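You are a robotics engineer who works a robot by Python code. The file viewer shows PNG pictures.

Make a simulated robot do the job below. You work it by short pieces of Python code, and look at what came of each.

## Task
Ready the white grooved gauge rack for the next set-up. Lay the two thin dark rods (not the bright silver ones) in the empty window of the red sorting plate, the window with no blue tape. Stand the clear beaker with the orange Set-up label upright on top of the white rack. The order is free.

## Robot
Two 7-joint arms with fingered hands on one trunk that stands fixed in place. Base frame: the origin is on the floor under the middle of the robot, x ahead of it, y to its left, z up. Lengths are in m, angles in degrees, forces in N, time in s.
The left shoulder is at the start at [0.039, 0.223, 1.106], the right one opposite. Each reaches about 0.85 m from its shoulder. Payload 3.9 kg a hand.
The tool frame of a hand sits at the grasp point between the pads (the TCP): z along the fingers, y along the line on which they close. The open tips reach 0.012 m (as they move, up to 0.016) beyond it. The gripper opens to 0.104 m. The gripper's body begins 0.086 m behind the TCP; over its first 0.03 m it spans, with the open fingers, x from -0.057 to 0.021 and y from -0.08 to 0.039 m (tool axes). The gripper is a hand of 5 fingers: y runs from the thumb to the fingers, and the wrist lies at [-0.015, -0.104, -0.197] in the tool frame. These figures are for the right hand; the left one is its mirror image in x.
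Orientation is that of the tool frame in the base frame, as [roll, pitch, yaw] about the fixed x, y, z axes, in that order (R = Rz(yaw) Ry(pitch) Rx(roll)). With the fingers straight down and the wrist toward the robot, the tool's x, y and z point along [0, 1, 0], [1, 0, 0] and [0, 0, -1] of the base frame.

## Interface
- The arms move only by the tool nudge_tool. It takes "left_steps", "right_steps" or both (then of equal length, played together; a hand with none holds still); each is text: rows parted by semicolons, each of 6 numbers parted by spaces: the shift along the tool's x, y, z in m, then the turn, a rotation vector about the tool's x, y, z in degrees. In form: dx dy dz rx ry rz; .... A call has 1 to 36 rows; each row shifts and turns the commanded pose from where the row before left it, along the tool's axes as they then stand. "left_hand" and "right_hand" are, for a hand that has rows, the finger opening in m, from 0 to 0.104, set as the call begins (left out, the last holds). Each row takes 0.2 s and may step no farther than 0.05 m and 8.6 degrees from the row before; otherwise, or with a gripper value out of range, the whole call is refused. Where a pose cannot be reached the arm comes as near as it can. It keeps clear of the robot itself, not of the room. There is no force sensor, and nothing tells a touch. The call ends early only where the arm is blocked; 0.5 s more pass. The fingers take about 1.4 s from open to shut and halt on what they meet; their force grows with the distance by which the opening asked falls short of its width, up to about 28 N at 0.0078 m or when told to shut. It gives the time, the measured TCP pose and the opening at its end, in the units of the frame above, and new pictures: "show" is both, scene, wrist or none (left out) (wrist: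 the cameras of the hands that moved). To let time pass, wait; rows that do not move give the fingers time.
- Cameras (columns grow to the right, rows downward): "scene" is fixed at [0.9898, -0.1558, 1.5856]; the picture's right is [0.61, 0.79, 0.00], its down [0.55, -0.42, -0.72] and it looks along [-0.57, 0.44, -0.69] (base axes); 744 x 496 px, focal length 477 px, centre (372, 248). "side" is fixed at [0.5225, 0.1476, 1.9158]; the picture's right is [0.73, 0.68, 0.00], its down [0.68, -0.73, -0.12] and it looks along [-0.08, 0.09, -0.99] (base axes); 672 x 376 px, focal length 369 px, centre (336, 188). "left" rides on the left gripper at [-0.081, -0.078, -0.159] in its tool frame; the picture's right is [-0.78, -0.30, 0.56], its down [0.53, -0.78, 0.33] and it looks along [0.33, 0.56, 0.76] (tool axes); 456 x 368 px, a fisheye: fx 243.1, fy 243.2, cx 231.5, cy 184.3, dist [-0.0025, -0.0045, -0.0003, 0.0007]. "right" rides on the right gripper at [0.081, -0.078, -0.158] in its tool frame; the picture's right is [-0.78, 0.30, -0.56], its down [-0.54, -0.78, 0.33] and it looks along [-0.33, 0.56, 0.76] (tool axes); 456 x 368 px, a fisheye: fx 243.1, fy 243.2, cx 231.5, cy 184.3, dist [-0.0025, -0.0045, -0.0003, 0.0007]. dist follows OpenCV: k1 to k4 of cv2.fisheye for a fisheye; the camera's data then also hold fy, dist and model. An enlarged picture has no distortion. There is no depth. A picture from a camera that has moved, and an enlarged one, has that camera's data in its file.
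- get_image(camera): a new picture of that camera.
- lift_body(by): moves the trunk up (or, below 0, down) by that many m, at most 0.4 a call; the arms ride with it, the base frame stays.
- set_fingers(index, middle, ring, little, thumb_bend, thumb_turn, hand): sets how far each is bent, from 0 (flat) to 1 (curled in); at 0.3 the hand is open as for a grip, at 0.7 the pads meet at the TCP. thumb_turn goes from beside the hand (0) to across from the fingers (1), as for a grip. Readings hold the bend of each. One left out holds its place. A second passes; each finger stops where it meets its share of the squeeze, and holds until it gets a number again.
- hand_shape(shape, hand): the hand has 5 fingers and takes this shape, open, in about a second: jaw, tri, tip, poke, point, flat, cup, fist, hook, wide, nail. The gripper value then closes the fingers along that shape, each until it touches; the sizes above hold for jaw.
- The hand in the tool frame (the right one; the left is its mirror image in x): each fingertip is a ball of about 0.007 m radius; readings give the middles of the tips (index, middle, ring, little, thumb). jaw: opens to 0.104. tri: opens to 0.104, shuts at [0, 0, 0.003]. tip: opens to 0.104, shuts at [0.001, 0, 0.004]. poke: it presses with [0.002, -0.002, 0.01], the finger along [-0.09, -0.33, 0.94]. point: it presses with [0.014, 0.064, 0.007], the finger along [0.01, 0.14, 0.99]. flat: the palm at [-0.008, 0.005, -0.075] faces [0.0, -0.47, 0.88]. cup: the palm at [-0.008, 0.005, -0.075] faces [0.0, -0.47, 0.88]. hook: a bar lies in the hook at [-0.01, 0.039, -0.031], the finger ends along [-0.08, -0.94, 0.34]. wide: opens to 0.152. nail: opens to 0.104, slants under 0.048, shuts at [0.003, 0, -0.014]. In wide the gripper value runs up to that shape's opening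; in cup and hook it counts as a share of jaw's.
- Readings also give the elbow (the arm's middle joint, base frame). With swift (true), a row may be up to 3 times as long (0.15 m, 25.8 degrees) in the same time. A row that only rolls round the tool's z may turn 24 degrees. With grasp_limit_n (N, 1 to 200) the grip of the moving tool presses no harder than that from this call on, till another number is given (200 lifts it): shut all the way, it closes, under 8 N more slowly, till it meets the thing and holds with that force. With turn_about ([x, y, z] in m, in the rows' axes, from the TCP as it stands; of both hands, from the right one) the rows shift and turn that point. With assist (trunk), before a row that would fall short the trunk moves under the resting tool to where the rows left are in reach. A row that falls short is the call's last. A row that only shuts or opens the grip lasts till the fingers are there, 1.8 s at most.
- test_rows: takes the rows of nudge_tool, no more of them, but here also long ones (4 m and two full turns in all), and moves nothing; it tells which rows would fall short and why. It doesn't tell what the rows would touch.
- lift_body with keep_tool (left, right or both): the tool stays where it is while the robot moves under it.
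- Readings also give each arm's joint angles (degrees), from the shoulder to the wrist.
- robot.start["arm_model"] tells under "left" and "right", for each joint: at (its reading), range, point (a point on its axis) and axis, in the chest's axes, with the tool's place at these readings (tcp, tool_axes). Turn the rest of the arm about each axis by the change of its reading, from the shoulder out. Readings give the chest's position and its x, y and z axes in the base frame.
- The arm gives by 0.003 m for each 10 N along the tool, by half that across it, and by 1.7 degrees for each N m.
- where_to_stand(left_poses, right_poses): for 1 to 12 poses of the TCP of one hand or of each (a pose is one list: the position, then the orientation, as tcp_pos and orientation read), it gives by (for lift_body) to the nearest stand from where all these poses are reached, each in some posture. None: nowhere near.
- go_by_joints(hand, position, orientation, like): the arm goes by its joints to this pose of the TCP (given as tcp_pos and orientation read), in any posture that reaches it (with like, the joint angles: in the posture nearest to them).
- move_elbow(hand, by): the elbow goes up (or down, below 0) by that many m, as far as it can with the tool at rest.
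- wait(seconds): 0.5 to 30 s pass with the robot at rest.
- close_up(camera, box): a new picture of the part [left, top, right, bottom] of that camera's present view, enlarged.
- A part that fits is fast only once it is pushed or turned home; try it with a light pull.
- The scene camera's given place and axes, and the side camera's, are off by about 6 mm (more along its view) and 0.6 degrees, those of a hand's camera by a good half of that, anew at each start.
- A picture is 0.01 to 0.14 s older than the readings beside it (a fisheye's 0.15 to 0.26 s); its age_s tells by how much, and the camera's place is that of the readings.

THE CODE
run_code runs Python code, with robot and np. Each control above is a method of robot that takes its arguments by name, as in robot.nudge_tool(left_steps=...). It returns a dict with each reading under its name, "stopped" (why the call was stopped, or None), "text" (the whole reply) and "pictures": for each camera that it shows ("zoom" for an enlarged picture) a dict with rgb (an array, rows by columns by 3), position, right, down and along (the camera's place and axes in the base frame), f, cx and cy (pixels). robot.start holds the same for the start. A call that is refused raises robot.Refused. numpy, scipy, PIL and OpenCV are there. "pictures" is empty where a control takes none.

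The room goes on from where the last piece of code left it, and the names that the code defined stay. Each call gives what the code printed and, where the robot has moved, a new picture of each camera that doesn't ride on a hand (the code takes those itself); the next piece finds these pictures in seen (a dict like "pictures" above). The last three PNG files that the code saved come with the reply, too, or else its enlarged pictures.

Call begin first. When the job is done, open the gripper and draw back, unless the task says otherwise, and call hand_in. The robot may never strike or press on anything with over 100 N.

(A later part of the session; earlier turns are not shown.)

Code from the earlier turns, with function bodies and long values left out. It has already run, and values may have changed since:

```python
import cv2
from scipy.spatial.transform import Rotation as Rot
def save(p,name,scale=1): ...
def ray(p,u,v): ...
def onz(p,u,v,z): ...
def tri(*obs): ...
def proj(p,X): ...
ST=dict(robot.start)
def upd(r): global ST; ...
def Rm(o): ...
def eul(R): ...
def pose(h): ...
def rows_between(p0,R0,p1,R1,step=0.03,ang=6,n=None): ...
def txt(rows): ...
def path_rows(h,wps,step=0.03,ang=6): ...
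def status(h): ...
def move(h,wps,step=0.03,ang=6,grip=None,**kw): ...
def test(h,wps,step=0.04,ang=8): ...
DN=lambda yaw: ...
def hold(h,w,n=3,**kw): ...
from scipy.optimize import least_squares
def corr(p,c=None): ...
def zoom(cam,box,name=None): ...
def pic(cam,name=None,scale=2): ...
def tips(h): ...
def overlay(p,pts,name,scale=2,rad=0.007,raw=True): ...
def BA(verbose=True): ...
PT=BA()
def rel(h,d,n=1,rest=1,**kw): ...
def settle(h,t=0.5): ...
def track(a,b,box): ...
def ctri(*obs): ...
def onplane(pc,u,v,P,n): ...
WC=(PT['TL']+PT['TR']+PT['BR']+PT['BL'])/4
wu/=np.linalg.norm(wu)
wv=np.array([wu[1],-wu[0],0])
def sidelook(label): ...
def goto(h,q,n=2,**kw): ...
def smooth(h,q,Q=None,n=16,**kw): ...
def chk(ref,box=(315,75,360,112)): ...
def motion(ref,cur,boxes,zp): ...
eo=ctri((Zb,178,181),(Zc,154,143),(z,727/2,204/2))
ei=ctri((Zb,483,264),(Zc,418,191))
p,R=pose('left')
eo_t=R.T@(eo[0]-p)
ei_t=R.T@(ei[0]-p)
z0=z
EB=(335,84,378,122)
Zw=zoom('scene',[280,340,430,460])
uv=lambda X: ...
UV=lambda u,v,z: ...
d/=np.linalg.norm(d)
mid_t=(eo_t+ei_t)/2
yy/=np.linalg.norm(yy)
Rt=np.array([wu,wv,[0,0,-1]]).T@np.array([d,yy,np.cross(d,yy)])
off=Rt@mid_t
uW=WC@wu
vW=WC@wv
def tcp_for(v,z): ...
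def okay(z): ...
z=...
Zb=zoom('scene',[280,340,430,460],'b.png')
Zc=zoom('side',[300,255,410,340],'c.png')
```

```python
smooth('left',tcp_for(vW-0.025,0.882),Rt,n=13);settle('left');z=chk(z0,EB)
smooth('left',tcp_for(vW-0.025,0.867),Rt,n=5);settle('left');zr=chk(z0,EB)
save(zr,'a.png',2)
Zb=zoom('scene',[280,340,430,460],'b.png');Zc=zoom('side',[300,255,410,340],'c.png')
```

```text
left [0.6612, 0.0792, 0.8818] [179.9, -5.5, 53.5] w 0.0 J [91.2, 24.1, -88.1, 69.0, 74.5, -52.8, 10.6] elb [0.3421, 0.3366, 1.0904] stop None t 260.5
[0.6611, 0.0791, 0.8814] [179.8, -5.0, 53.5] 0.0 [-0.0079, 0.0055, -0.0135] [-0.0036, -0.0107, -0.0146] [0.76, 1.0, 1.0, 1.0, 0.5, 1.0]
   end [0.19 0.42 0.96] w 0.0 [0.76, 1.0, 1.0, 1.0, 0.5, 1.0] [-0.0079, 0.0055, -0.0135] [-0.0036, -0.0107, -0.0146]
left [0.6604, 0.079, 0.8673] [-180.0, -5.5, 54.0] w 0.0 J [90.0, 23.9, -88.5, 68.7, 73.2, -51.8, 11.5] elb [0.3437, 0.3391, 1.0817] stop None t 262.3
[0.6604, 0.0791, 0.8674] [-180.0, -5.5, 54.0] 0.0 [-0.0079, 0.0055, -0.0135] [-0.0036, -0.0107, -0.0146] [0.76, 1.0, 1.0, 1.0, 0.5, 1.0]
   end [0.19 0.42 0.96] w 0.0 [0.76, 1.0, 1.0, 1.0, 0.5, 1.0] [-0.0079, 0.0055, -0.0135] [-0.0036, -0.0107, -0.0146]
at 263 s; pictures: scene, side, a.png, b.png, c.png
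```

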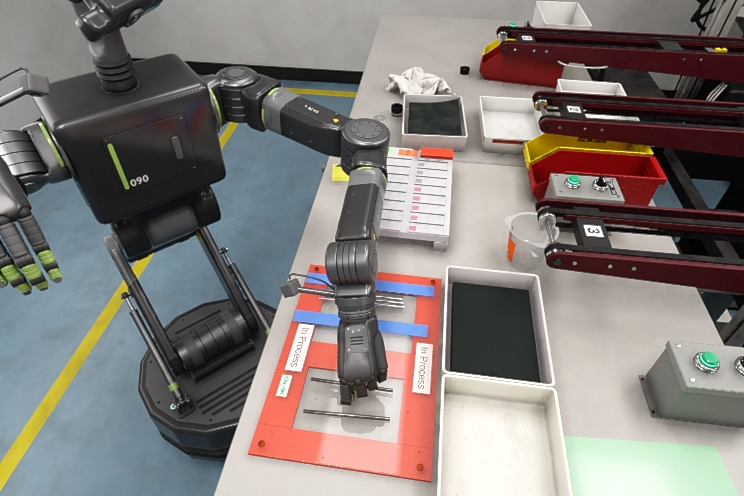

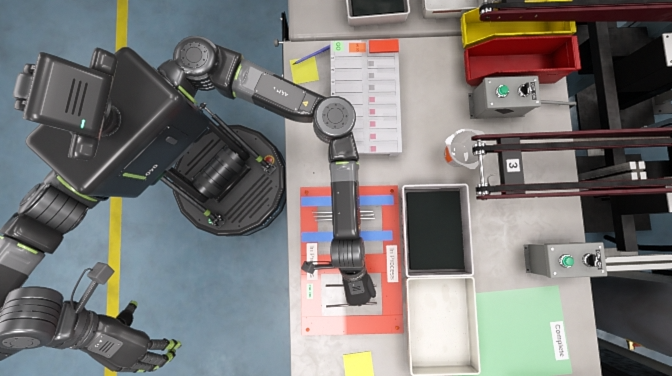

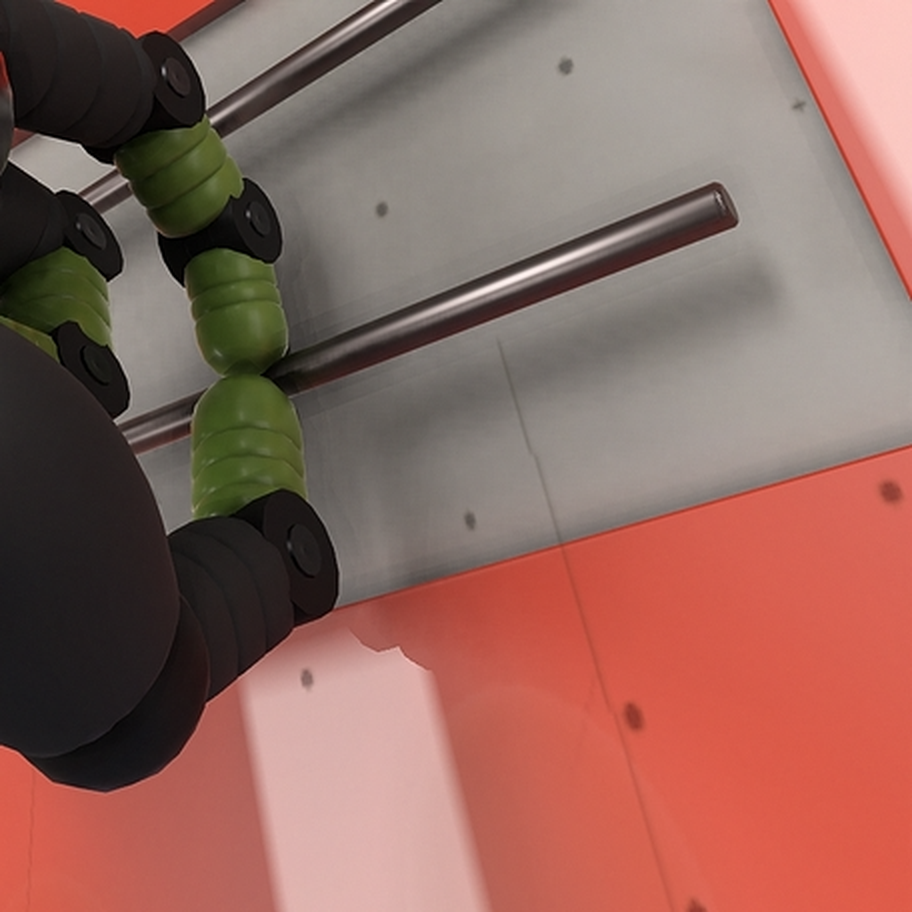

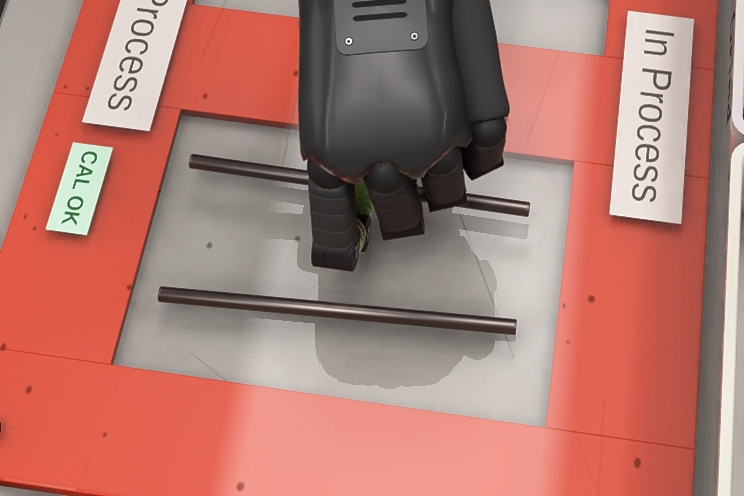

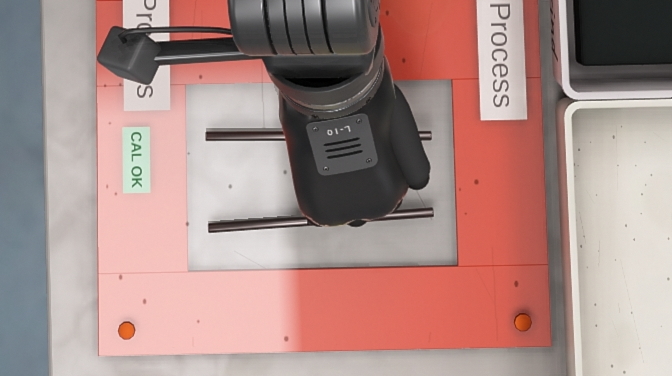

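```python
def track(a,b,box,rng=20):
    x0,y0,x1,y1=box
    A=cv2.cvtColor(a['rgb'],cv2.COLOR_RGB2GRAY);B=cv2.cvtColor(b['rgb'],cv2.COLOR_RGB2GRAY)
    X0,Y0=max(0,x0-rng),max(0,y0-rng);B=B[Y0:y1+rng,X0:x1+rng]
    t=A[y0:y1,x0:x1];m=cv2.matchTemplate(B,t,cv2.TM_CCOEFF_NORMED);_,mv,_,(x,y)=cv2.minMaxLoc(m)
    def sub(a,b,c): return 0.5*(a-c)/(a-2*b+c)
    dx=sub(*m[y,x-1:x+2]) if 0<x<m.shape[1]-1 else 0;dy=sub(*m[y-1:y+2,x]) if 0<y<m.shape[0]-1 else 0
    return np.round([X0+x+dx-x0,Y0+y+dy-y0,mv],2)
BX3=[(int(u/2-10),int(v/2-10),int(u/2+10),int(v/2+10)) for u,v in[(565,66),(381,209),(470,520),(890,491),(633,716),(307,679)]]
rel('left',[0,0,-0.003],2,1);settle('left');z=chk(z0,EB);m0=motion(zr,z,BX3,0.868);print(m0)
for i in range(5):
    rel('left',[0,0,-0.0013],1,1);settle('left');z=chk(z0,EB);m=motion(zr,z,BX3,0.868);print('   ',m)
    if m0[0][2]-m[0][2]<0.5 and ST['left_tcp_pos'][2]<0.8635: break
    m0=m
save(z,'a.png',2)
```

```text
[0.6607, 0.0788, 0.8656] [-180.0, -5.5, 54.0] 0.0 [-0.0079, 0.0055, -0.0135] [-0.0036, -0.0107, -0.0146] [0.76, 1.0, 1.0, 1.0, 0.5, 1.0] None
[0.6608, 0.0786, 0.8653] [-180.0, -5.5, 54.0] 0.0 [-0.0079, 0.0055, -0.0135] [-0.0036, -0.0107, -0.0146] [0.76, 1.0, 1.0, 1.0, 0.5, 1.0]
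   end [0.19 0.43 0.95] w 0.0 [0.76, 1.0, 1.0, 1.0, 0.5, 1.0] [-0.0079, 0.0055, -0.0135] [-0.0036, -0.0107, -0.0146]
(array([-0.03, -0.93, -3.15]), array([-0.04,  0.01,  0.01]), 6)
[0.6612, 0.0784, 0.8634] [-180.0, -5.5, 54.0] 0.0 [-0.0079, 0.0055, -0.0135] [-0.0036, -0.0107, -0.0146] [0.76, 1.0, 1.0, 1.0, 0.5, 1.0] None
[0.6611, 0.0784, 0.8634] [-180.0, -5.5, 54.0] 0.0 [-0.0079, 0.0055, -0.0135] [-0.0036, -0.0107, -0.0146] [0.76, 1.0, 1.0, 1.0, 0.5, 1.0]
   end [0.19 0.43 0.94] w 0.0 [0.76, 1.0, 1.0, 1.0, 0.5, 1.0] [-0.0079, 0.0055, -0.0135] [-0.0036, -0.0107, -0.0146]
    (array([ 0.09, -1.13, -4.54]), array([-0.  ,  0.03,  0.01]), 6)
[0.6614, 0.0783, 0.8629] [179.9, -5.5, 54.0] 0.0 [-0.0079, 0.0055, -0.0135] [-0.0036, -0.0107, -0.0146] [0.76, 1.0, 1.0, 1.0, 0.5, 1.0] None
[0.6602, 0.0779, 0.8617] [179.9, -5.5, 54.0] 0.0 [-0.0079, 0.0055, -0.0135] [-0.0036, -0.0107, -0.0146] [0.76, 1.0, 1.0, 1.0, 0.5, 1.0]
   end [-0.4   0.13  0.94] w 0.0 [0.76, 1.0, 1.0, 1.0, 0.5, 1.0] [-0.0079, 0.0055, -0.0135] [-0.0036, -0.0107, -0.0146]
    (array([ 0.36, -1.25, -5.1 ]), array([-0.07, -0.05, -0.01]), 6)
[0.6602, 0.0778, 0.8616] [179.8, -5.5, 54.0] 0.0 [-0.0079, 0.0055, -0.0135] [-0.0036, -0.0107, -0.0146] [0.76, 1.0, 1.0, 1.0, 0.5, 1.0] None
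[0.6603, 0.0778, 0.8615] [179.8, -5.5, 54.0] 0.0 [-0.0071, 0.005, -0.0138] [-0.0036, -0.0107, -0.0146] [0.76, 1.0, 1.0, 1.0, 0.5, 1.0]
   end [-0.53  0.75  0.93] w 0.0 [0.76, 1.0, 1.0, 1.0, 0.5, 1.0] [-0.0071, 0.005, -0.0138] [-0.0036, -0.0107, -0.0146]
    (array([ 0.47, -1.36, -5.2 ]), array([-0.13, -0.09,  0.01]), 6)
at 267 s; pictures: scene, side, a.png
```

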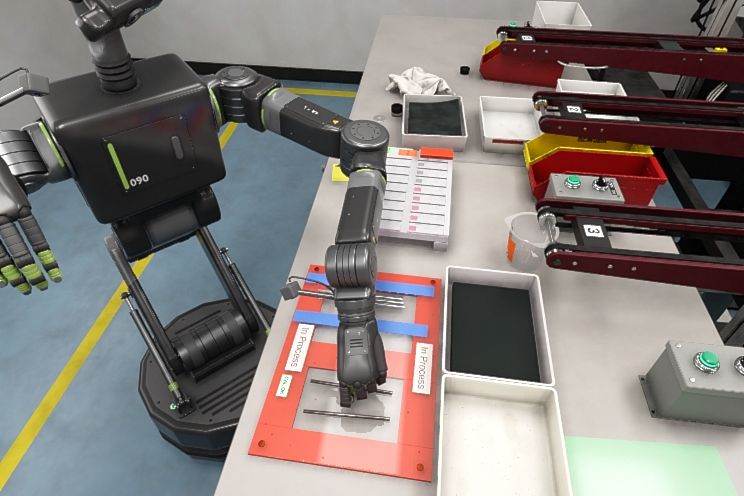

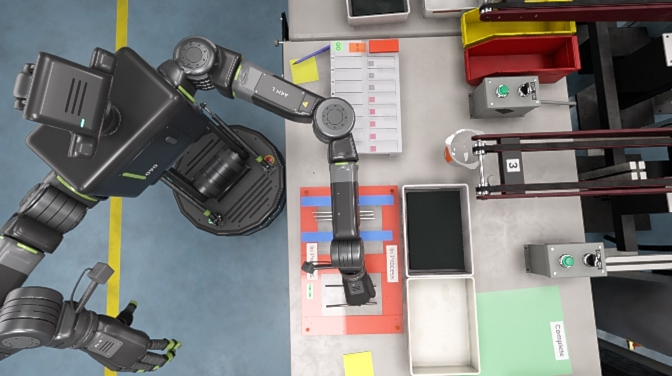

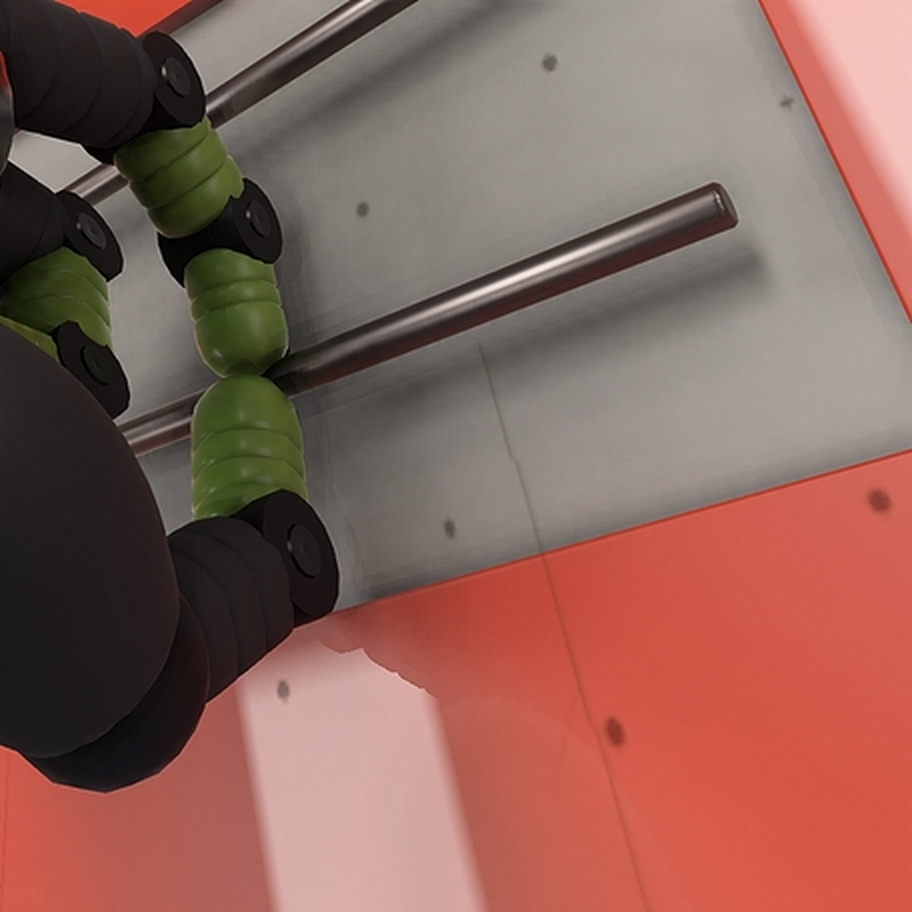

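```python
hold('left',0.007,3);settle('left',1.0);za=zoom('left',[190,150,350,310])
hold('left',0.013,3);settle('left',1.0);zb=zoom('left',[190,150,350,310])
save(np.hstack([za['rgb'],zb['rgb']]),'a.png',1.5)
Zb=zoom('scene',[280,340,430,460],'b.png')
```

```text
left [0.6611, 0.0776, 0.862] [179.9, -5.6, 54.0] w 0.0069 J [89.3, 23.6, -88.5, 68.4, 72.6, -51.2, 11.7] elb [0.3458, 0.3335, 1.0773] stop None t 268.9
[[-0.0034, 0.0073, -0.0146], [0.0069, -0.0041, -0.049], [0.0251, -0.0066, -0.0567], [0.0363, -0.0076, -0.0641], [-0.0037, -0.01, -0.0164]] [0.75, 0.94, 0.96, 0.97, 0.5, 1.0]
[0.6608, 0.0781, 0.8629] [179.8, -5.6, 53.9] 0.0084 [-0.0029, 0.0109, -0.0137] [-0.0034, -0.0116, -0.0154] [0.74, 0.93, 0.95, 0.96, 0.5, 1.0]
left [0.6608, 0.0781, 0.8632] [179.7, -5.5, 54.1] w 0.0146 J [89.3, 23.7, -88.4, 68.4, 72.7, -51.2, 11.6] elb [0.3458, 0.3335, 1.0773] stop None t 270.8
[[-0.0035, 0.015, -0.014], [0.0076, -0.0028, -0.0475], [0.0243, -0.0073, -0.0547], [0.0364, -0.0076, -0.062], [-0.0024, -0.0144, -0.015]] [0.73, 0.93, 0.95, 0.96, 0.5, 1.0]
[0.6605, 0.0774, 0.8622] [179.6, -5.5, 54.1] 0.0141 [-0.0028, 0.0148, -0.0134] [-0.0024, -0.0144, -0.015] [0.73, 0.93, 0.95, 0.96, 0.5, 1.0]
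at 272 s; pictures: scene, side, a.png, b.png
```

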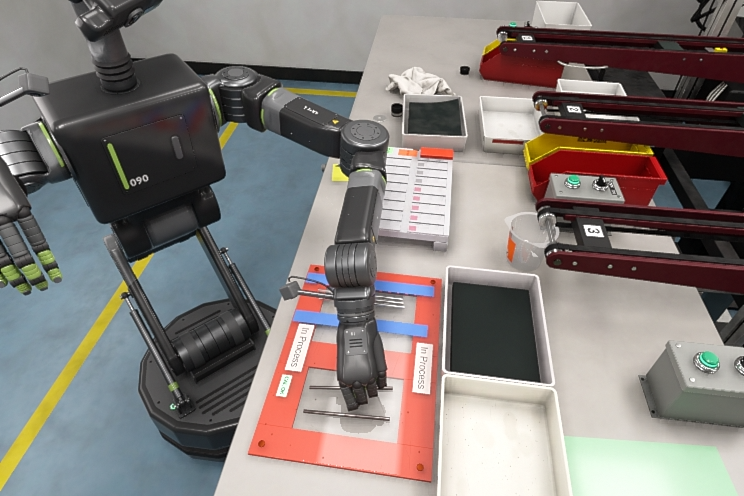

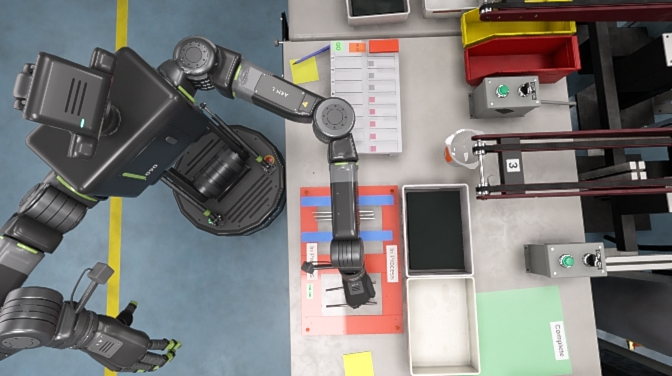

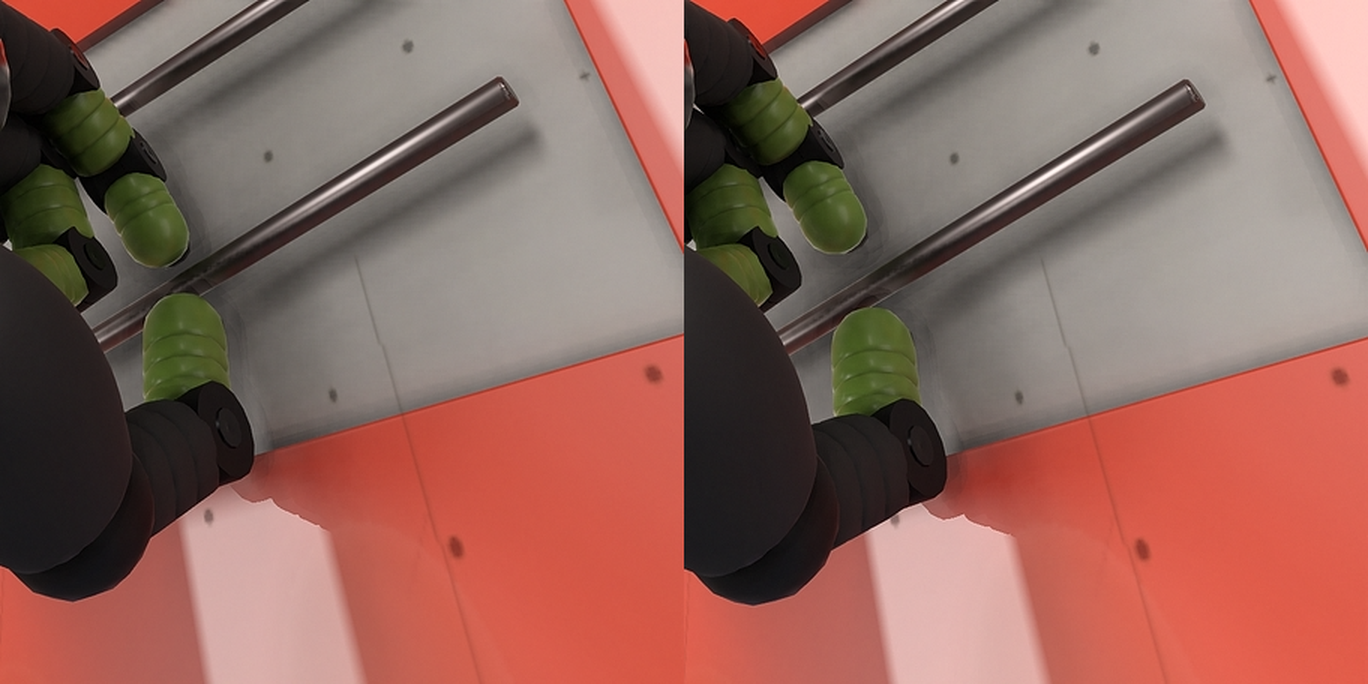

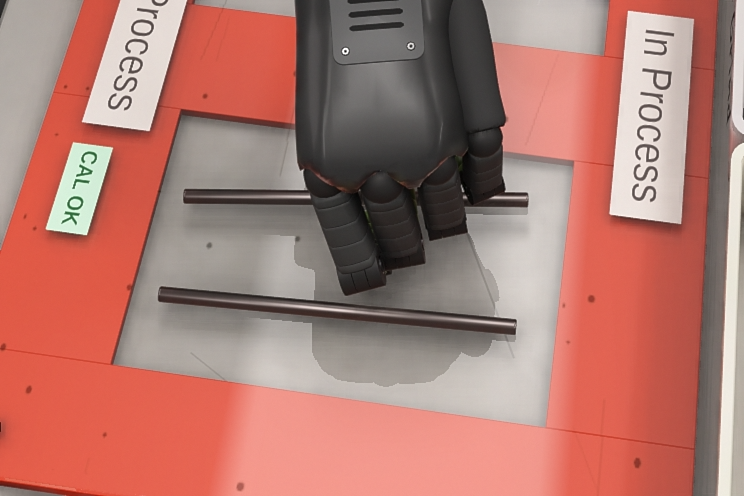

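```python
rel('left',[0,0,0.02],4,0)
p,R=pose('left')
move('left',[([p[0],p[1],0.97],None),([0.44,0.33,1.02],DN(80)),([0.42,0.47,1.0],DN(120))],step=0.025)
settle('left')
Lb1=pic('left','a.png')
Zw=zoom('scene',[280,340,430,460],'b.png')
Zs1=zoom('scene',[485,190,595,290]);Zd1=zoom('side',[425,110,515,205])
save(np.hstack([Zs1['rgb'][:376],Zd1['rgb']]),'c.png')
```

```text
[0.6612, 0.0789, 0.8794] [-179.9, -5.6, 54.0] 0.014 [-0.0028, 0.0148, -0.0134] [-0.0024, -0.0144, -0.015] [0.73, 0.93, 0.95, 0.96, 0.5, 1.0] None
left [0.4202, 0.4683, 1.0018] [179.9, 0.3, 120.2] w 0.014 J [100.9, 89.9, -77.3, 117.4, 67.3, -85.4, 55.9] elb [0.0581, 0.5517, 1.1139] stop None t 279.2
[0.4202, 0.4683, 1.0017] [179.9, 0.2, 120.2] 0.014 [-0.0028, 0.0148, -0.0134] [-0.0024, -0.0144, -0.015] [0.73, 0.93, 0.95, 0.96, 0.5, 1.0]
at 280 s; pictures: scene, side, a.png, b.png, c.png
```

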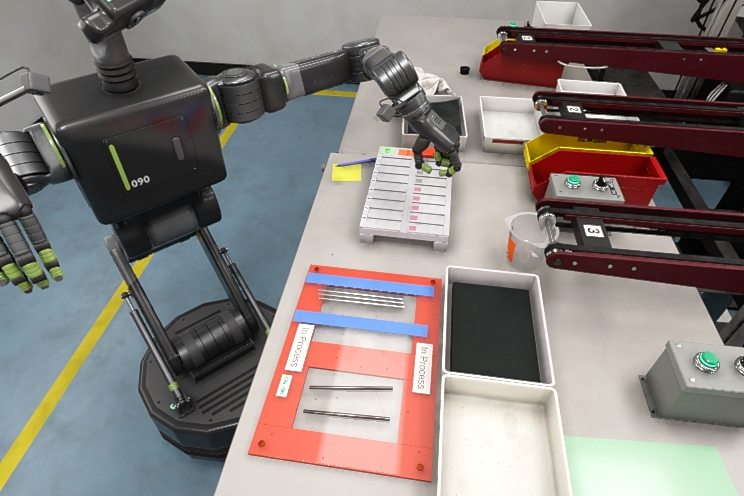

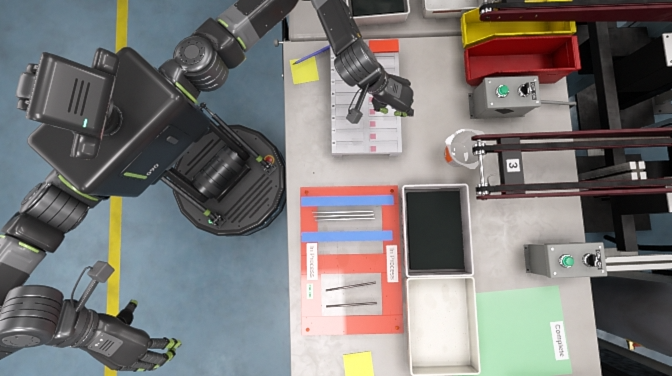

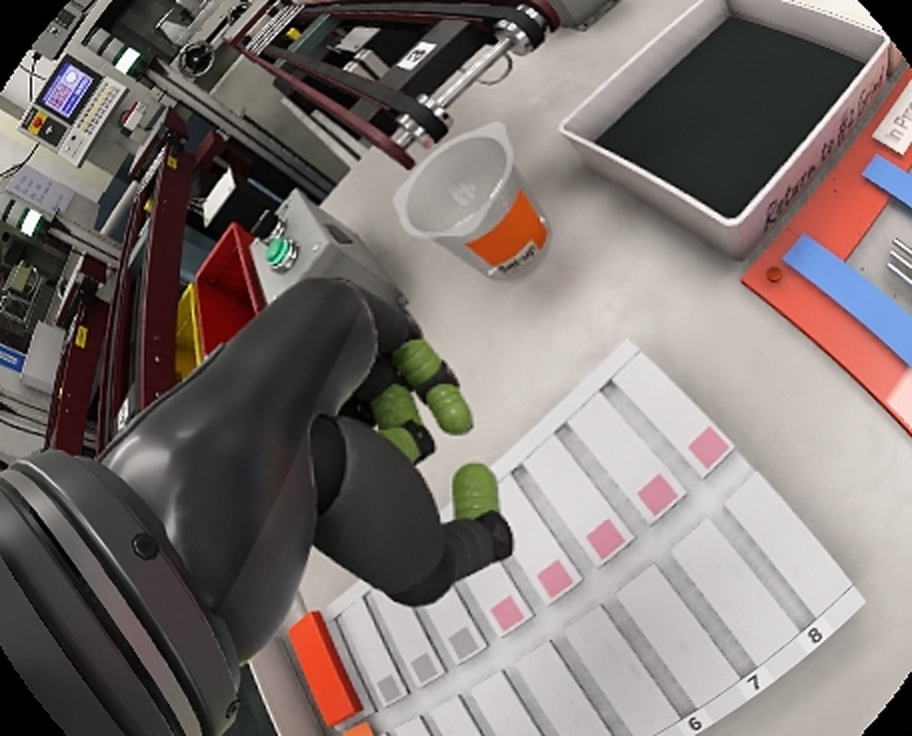

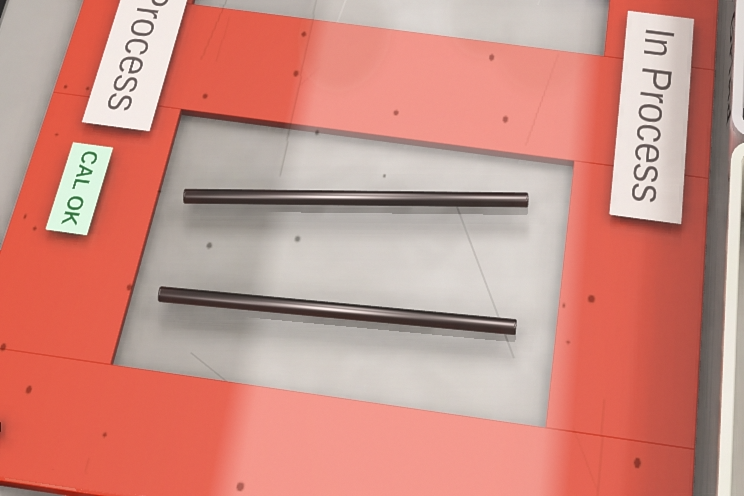

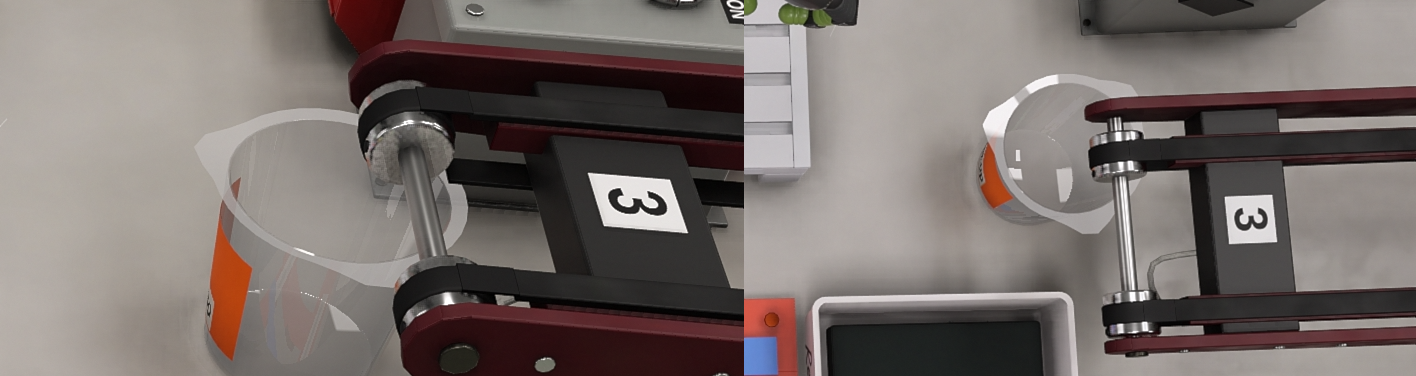

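```python
Zl1=zoom('left',[170,0,300,150]);save(Zl1,'a.png',2)
save(Zs1,'b.png');save(Zd1,'c.png')
```

```text
at 280 s; pictures: a.png, b.png, c.png
```

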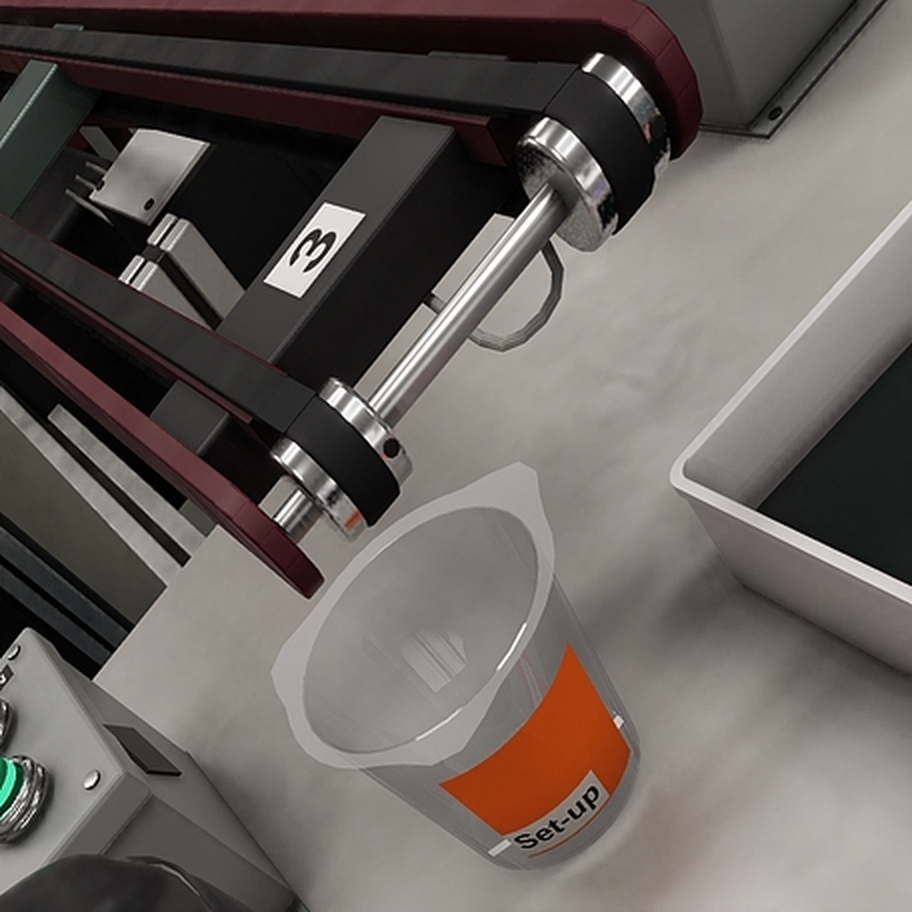

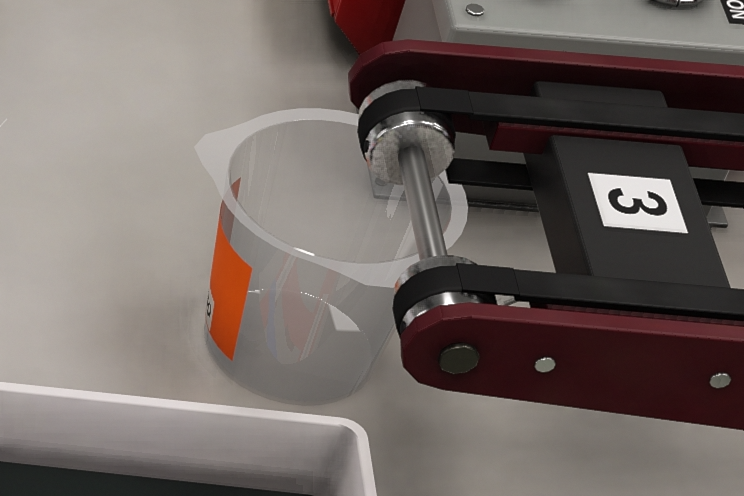

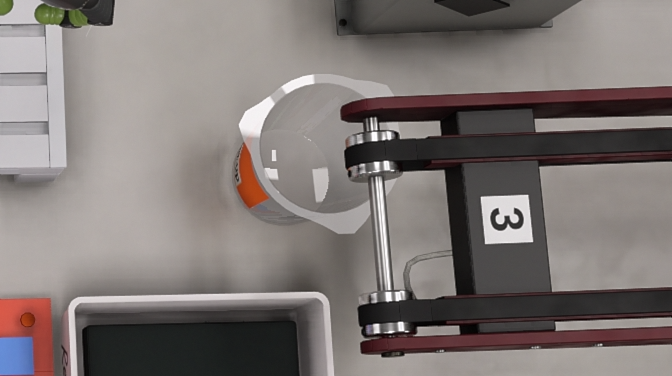

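```python
def T3(name,*o):
    X,e=ctri(*o);print(name,X,uv(X),e);return X
T3('spout2',(Zl1,529/2,464/2),(Zs1,375,285),(Zd1,346,233))
T3('spout1',(Zl1,451/2,757/2),(Zs1,197,145),(Zd1,241,118))
T3('shaft at far pulley',(Zl1,385/2,414/2),(Zs1,412,150),(Zd1,376,176))
T3('shaft at near pulley',(Zl1,552/2,195/2),(Zd1,385,293))
T3('rail far tip',(Zl1,320/2,580/2),(Zs1,351,80),(Zd1,342,113))
T3('rail near tip',(Zl1,697/2,100/2),(Zs1,403,340),(Zd1,361,348))
T3('label3',(Zl1,314/2,249/2),(Zs1,637,203),(Zd1,507,219))
T3('tray corner',(Zl1,672/2,476/2),(Zs1,362,423),(Zd1,325,296))
T3('box screw',(Zs1,381,181),(Zd1,343,22))
# rim circle (inner edge)
pts=[onz(corr(Zl1),u/2,v/2,0.953) for u,v in[(470,507),(537,560),(500,666),(430,738),(350,753),(303,700),(340,606),(400,538)]]+[onz(corr(Zs1),u,v,0.953) for u,v in[(230,165),(260,129),(310,121),(255,226),(310,254),(370,264),(449,205)]]+[onz(corr(Zd1),u,v,0.953) for u,v in[(259,150),(280,103),(322,86),(280,197),(325,213)]]
pts=np.array(pts)
s=least_squares(lambda x:np.hypot(pts[:,0]-x[0],pts[:,1]-x[1])-x[2],[0.62,0.55,0.04]);print(s.x,(s.fun*1000).round(1));BC=np.array([s.x[0],s.x[1],0]);print(uv(BC))
def circ(c,r,z,n=48): return [np.array([c[0]+r*np.cos(a),c[1]+r*np.sin(a),z]) for a in np.linspace(0,2*np.pi,n)]
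P=circ(BC,s.x[2],0.953)+circ(BC,0.033,0.859)
overlay(Zl1,P,'a.png',rad=0,raw=False);overlay(Zs1,P,'b.png',scale=1,rad=0,raw=False)
```

```text
spout2 [0.6765 0.5181 0.9533] (0.8476, 0.0878, 0.9533) [0.0006, 0.0003, 0.0008]
spout1 [0.5747 0.5315 0.9512] (0.7828, 0.0082, 0.9512) [0.0005, 0.0005, 0.0007]
shaft at far pulley [0.6608 0.5406 0.9993] (0.8516, 0.0607, 0.9993) [0.0036, 0.0019, 0.002]
shaft at near pulley [0.7125 0.4888 0.9988] (0.8536, 0.1338, 0.9988) [0.0003, 0.0003]
rail far tip [0.6171 0.5609 0.9936] (0.8338, 0.0159, 0.9936) [0.0045, 0.0038, 0.0012]
rail near tip [0.7235 0.452  0.9973] (0.8364, 0.1681, 0.9973) [0.0029, 0.0029, 0.0005]
label3 [0.7369 0.5725 1.0094] (0.9288, 0.0897, 1.0094) [0.0007, 0.0005, 0.0003]
tray corner [0.7015 0.4919 0.9103] (0.8478, 0.124, 0.9103) [0.0017, 0.0018, 0.0002]
box screw [0.5873 0.6746 0.8625] (0.8902, -0.0872, 0.8625) [0.0001, 0.0001]
[0.62852583 0.5521639  0.04400677] [-1.1 -0.8  0.3  3.7  2.1  2.2 -3.  -1.4 -2.2 -0.8 -1.1  0.3  0.6  2.3
  2.5 -1.2 -2.  -0.3  0.3 -0.4]
(0.8361, 0.0301, 0.0)
at 280 s; pictures: a.png, b.png
```

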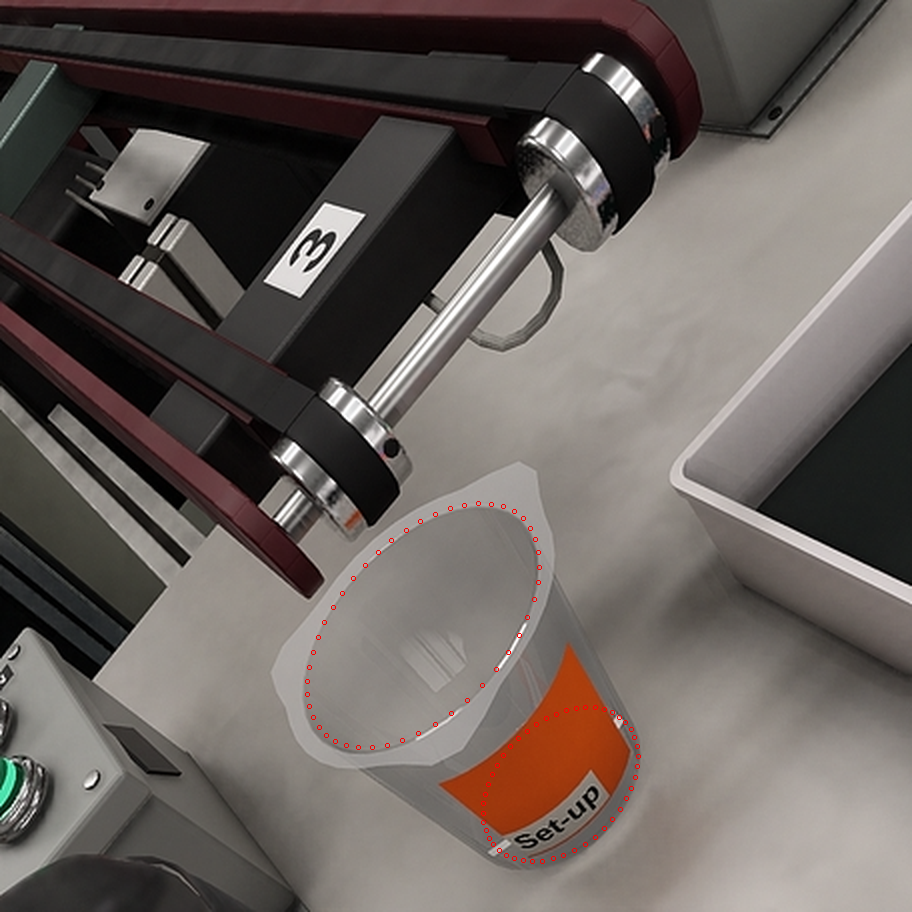

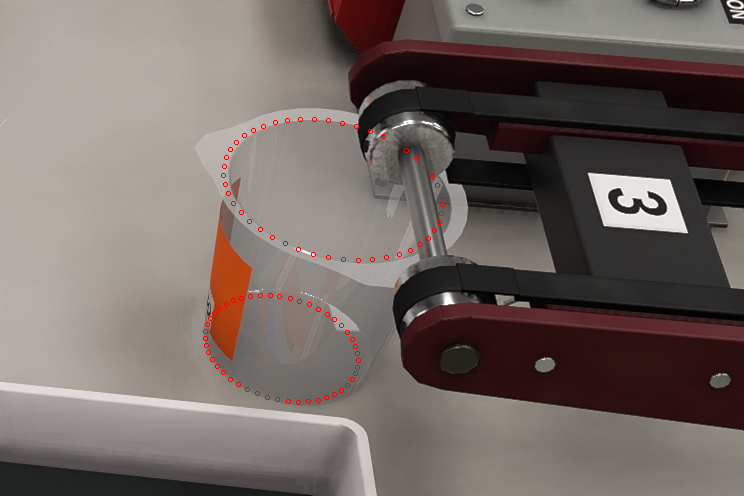

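```python
BC=np.array([0.6295,0.553,0])
def Rside(a,pt):
    a,pt=np.radians([a,pt]);z=np.array([np.cos(pt)*np.cos(a),np.cos(pt)*np.sin(a),-np.sin(pt)]);y=np.array([-np.sin(a),np.cos(a),0]);return np.array([np.cross(y,z),y,z]).T
Rg=Rside(28,20);ah=np.array([np.cos(np.radians(28)),np.sin(np.radians(28)),0])
G=BC+[0,0,0.915]
print(eul(Rg),'wrist',G+Rg@[0.015,-0.104,-0.197],uv(G+Rg@[0.015,-0.104,-0.197]))
PRE=G-0.11*ah+[0,0,0.16]
rackC=(PT['rackNL']+PT['rackNR'])/2;print(uv(PT['rackNL']),uv(PT['rackNR']))
test('left',[([0.45,0.46,1.09],None),(PRE,Rg)])
test('left',[([0.45,0.46,1.09],None),(PRE,Rg),(G-0.10*ah+[0,0,0.03],Rg),(G,Rg),(G-0.1*ah+[0,0,0.01],Rg),(G-0.1*ah+[0,0,0.08],Rg),(UV(0.60,-0.07,0.99),Rg),(UV(0.60,-0.07,0.964),Rg)])
print(robot.where_to_stand(left_poses=[list(G)+list(eul(Rg)),list(UV(0.60,-0.07,0.964))+list(eul(Rg))])['text'])
```

```text
[-180.   70. -152.] wrist [0.51034449 0.3718566  0.96828258] (0.6264, 0.0801, 0.9683)
(0.4772, 0.0304, 0.9069) (0.6721, 0.0295, 0.9075)
17 every row is in reach
left fingertips at the last pose, as now bent (base frame): [[0.515, 0.509, 1.081], [0.492, 0.477, 1.083], [0.482, 0.467, 1.07], [0.473, 0.462, 1.062], [0.527, 0.482, 1.082]]
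34 every row is in reach
left fingertips at the last pose, as now bent (base frame): [[0.37, 0.47, 0.971], [0.347, 0.439, 0.972], [0.337, 0.429, 0.959], [0.328, 0.423, 0.951], [0.382, 0.444, 0.971]]
by: 0.0
at 280 s; pictures: scene, side
```

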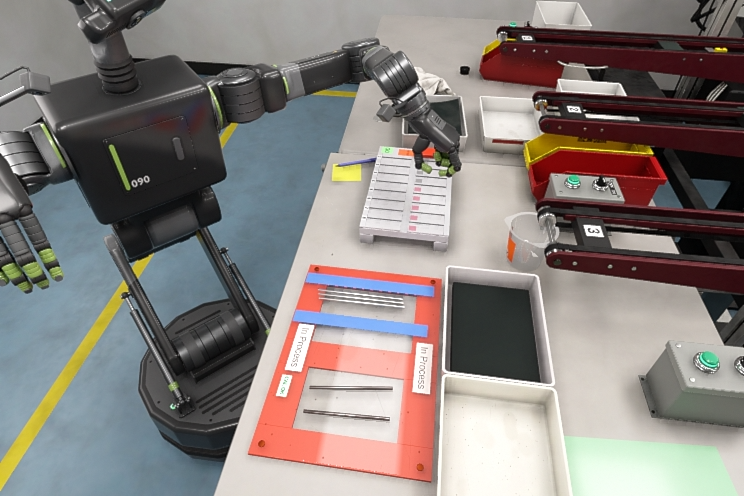

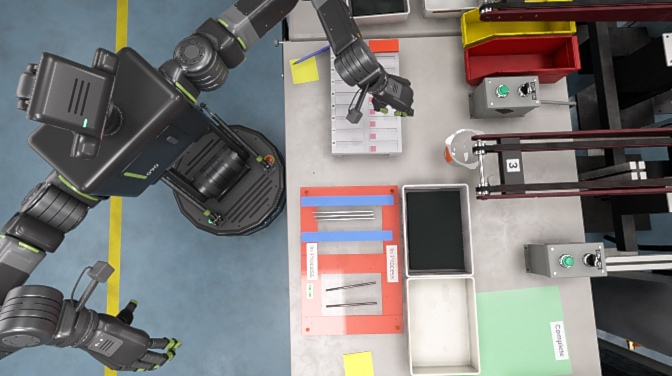

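```python
move('left',[([0.45,0.46,1.09],None)],step=0.025)
upd(robot.hand_shape(shape='jaw',hand='left'))
move('left',[(PRE,Rg)],step=0.02,ang=5,grip=0.104,grasp_limit_n=8)
settle('left');print(ST['left_fingertips'])
p,R=pose('left')
Zd=zoom('side',[340,90,500,230]);
def beaker_pts(c,zb=0.859):
    P=circ(c,0.05,zb+0.094,36)+circ(c,0.035,zb,24)
    for a in(201,321,81): P.append(np.array([c[0]+0.058*np.cos(np.radians(a)),c[1]+0.058*np.sin(np.radians(a)),zb+0.094]))
    return P
overlay(Zd,beaker_pts(p,p[2]-0.056),'a.png',scale=2,rad=0,raw=False)
Zs=zoom('scene',[340,110,560,280]);overlay(Zs,beaker_pts(p,p[2]-0.056),'b.png',scale=1,rad=0,raw=False)
L=pic('left');overlay(L,beaker_pts(p,p[2]-0.056),'c.png',scale=2,rad=0,raw=False)
```

```text
left [0.4492, 0.4599, 1.0906] [-180.0, 0.2, 120.2] w 0.014 J [109.6, 78.5, -72.7, 106.3, 70.3, -97.9, 51.2] elb [0.1193, 0.5387, 1.136] stop None t 281.7
left [0.5321, 0.5006, 1.0735] [179.7, 70.2, -152.3] w 0.0948 J [87.1, 66.5, -77.9, 111.3, 13.3, -111.8, 167.9] elb [0.1807, 0.5161, 1.0985] stop None t 287.5
[0.5323, 0.5003, 1.0732] [179.5, 70.0, -152.6] 0.0948 [-0.0057, 0.0572, 0.0024] [0.0001, -0.0591, 0.0019] [0.32, 0.3, 0.3, 0.3, 0.35, 0.97]
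[[-0.0057, 0.0572, 0.0024], [0.0113, 0.0587, 0.0043], [0.0262, 0.0608, -0.0006], [0.0423, 0.0569, -0.0193], [0.0001, -0.0591, 0.0019]]
at 289 s; pictures: scene, side, a.png, b.png, c.png
```

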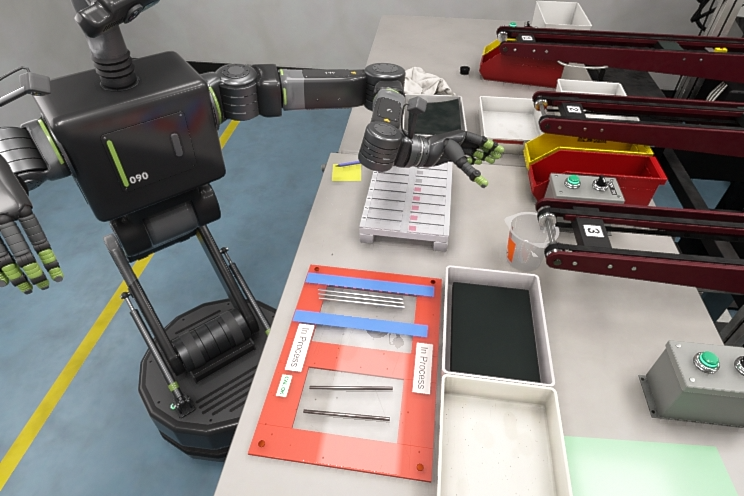

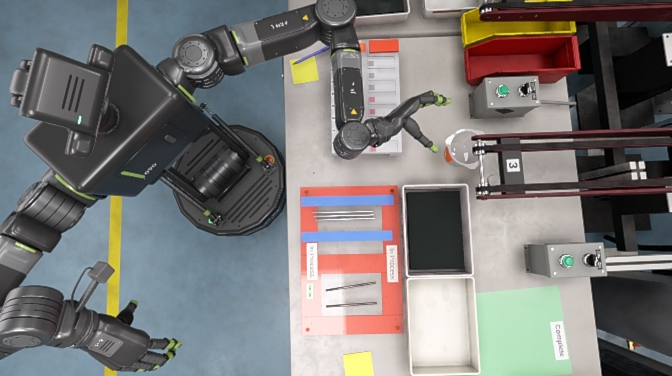

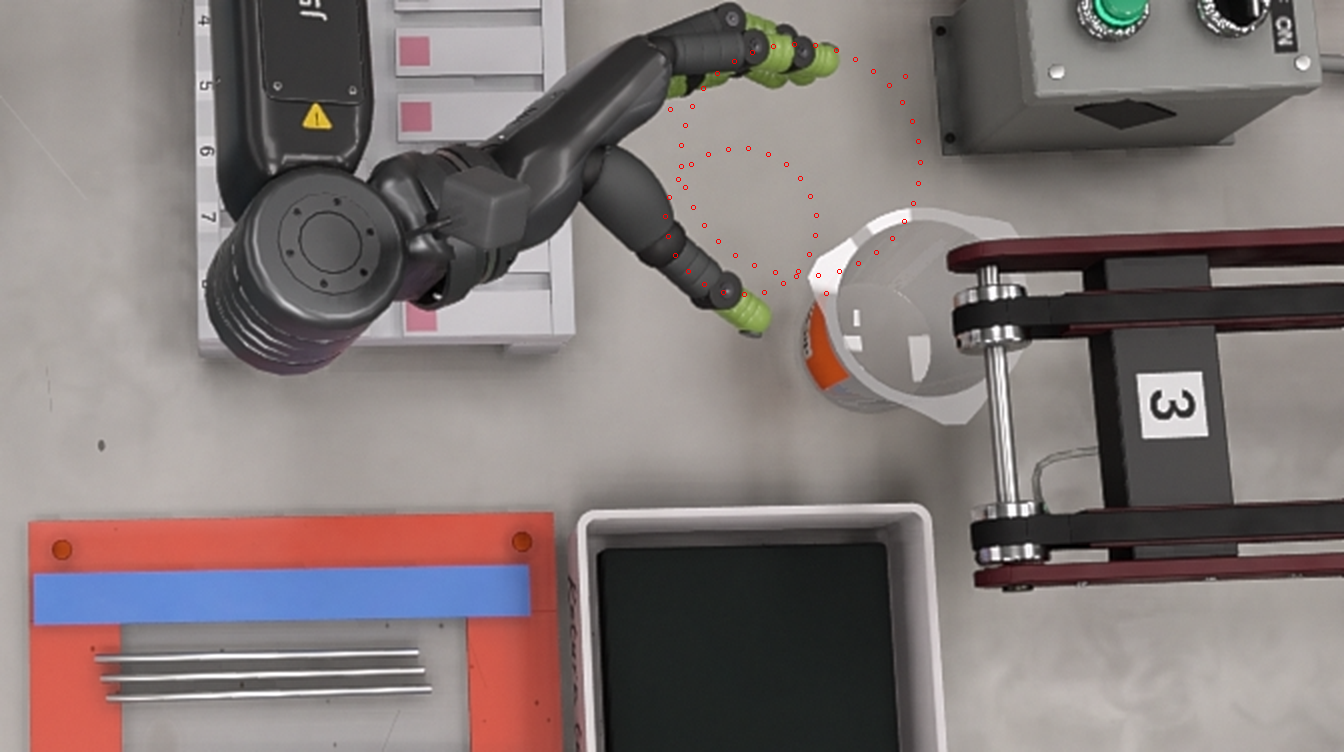

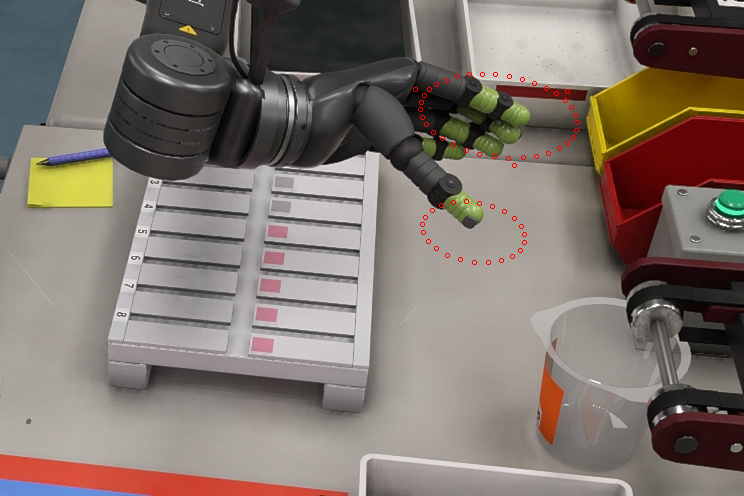

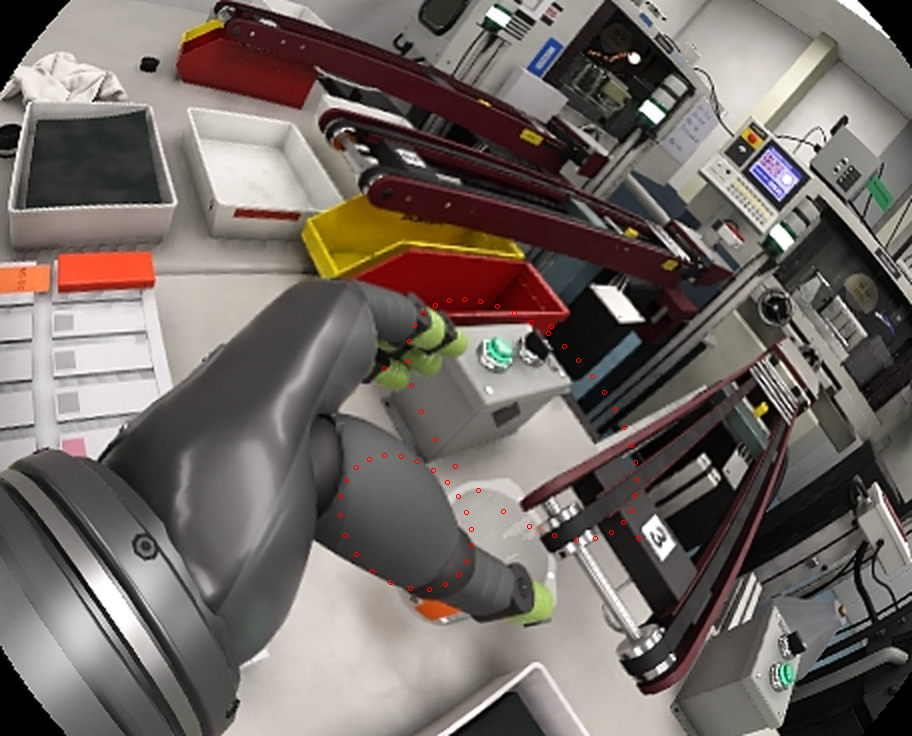

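```python
p,R=pose('left');Wp=p+R@[0.015,-0.104,-0.197]
top=ctri((Zd,331/2,243/2),(Zs,180,57));print(top,'wrist',Wp,'d',top[0]-Wp,np.linalg.norm(top[0]-Wp))
e=onz(corr(Zd),331/2,168/2,top[0][2]);print('radius',np.linalg.norm(e-top[0]))
for n,a,b in[('idxPIP',(757,46),(479,89)),('idxDIP',(803,47),(505,103)),('thumbIP',(728,290),(451,185))]:
    X,er=ctri((Zd,a[0]/2,a[1]/2),(Zs,*b));print(n,(R.T@(X-p)).round(4),er)
AM=robot.start['arm_model']['left']
def fk(J):
    Rr=np.eye(3);t=np.zeros(3);pts=[];axs=[]
    for i in range(7):
        a=np.array(AM['axis'][i]);a/=np.linalg.norm(a);c=np.array(AM['point'][i])
        pts.append(Rr@c+t);axs.append(Rr@a)
        Q=Rot.from_rotvec(a*np.radians(J[i]-AM['at'][i])).as_matrix();t=t+Rr@(c-Q@c);Rr=Rr@Q
    C=np.array(ST['chest axes']).T;c0=np.array(ST['chest position'])
    return [c0+C@q for q in pts],[C@a for a in axs],c0+C@(Rr@np.array(AM['tcp'])+t)
pts,axs,tcp=fk(ST['left_joint angles']);print(tcp,pts[5],axs[5],pts[3])
a=22;Rg=Rside(a,22);ah=np.array([np.cos(np.radians(a)),np.sin(np.radians(a)),0]);G=BC+[0,0,0.917]-0.007*ah
print('wrist',uv(G+Rg@[0.015,-0.104,-0.197]))
A1=G-0.10*ah+[0,0,0.14];A2=G-0.085*ah+[0,0,0.03]
test('left',[(A1,Rg),(A2,Rg),(G,Rg),(G-0.1*ah+[0,0,0.015],Rg),(G-0.1*ah+[0,0,0.08],Rg),(UV(0.60,-0.07,0.99),Rg),(UV(0.60,-0.07,0.964),Rg)],step=0.025)
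```

```text
(array([0.4182, 0.3277, 1.1611]), [0.0012, 0.0012]) wrist [0.41280685 0.31928727 1.12616961] d [0.00539315 0.00841273 0.03493039] 0.03633169720722476
radius 0.030376625220688173
idxPIP [-0.0126  0.0508 -0.0306] [0.0015, 0.0015]
idxDIP [-0.0096  0.0591 -0.0085] [0.0002, 0.0002]
thumbIP [-0.0094 -0.055  -0.0168] [0.0002, 0.0002]
[0.5323541  0.49987233 1.07593438] [0.41321336 0.31791714 1.12820339] [-0.11049145 -0.24369179 -0.96356837] [0.18404817 0.51434171 1.09993881]
wrist (0.6176, 0.0559, 0.9769)
27 every row is in reach
left fingertips at the last pose, as now bent (base frame): [[0.371, 0.52, 0.969], [0.365, 0.519, 0.953], [0.356, 0.516, 0.94], [0.335, 0.504, 0.932], [0.411, 0.41, 0.964]]
at 291 s; pictures: scene, side
```

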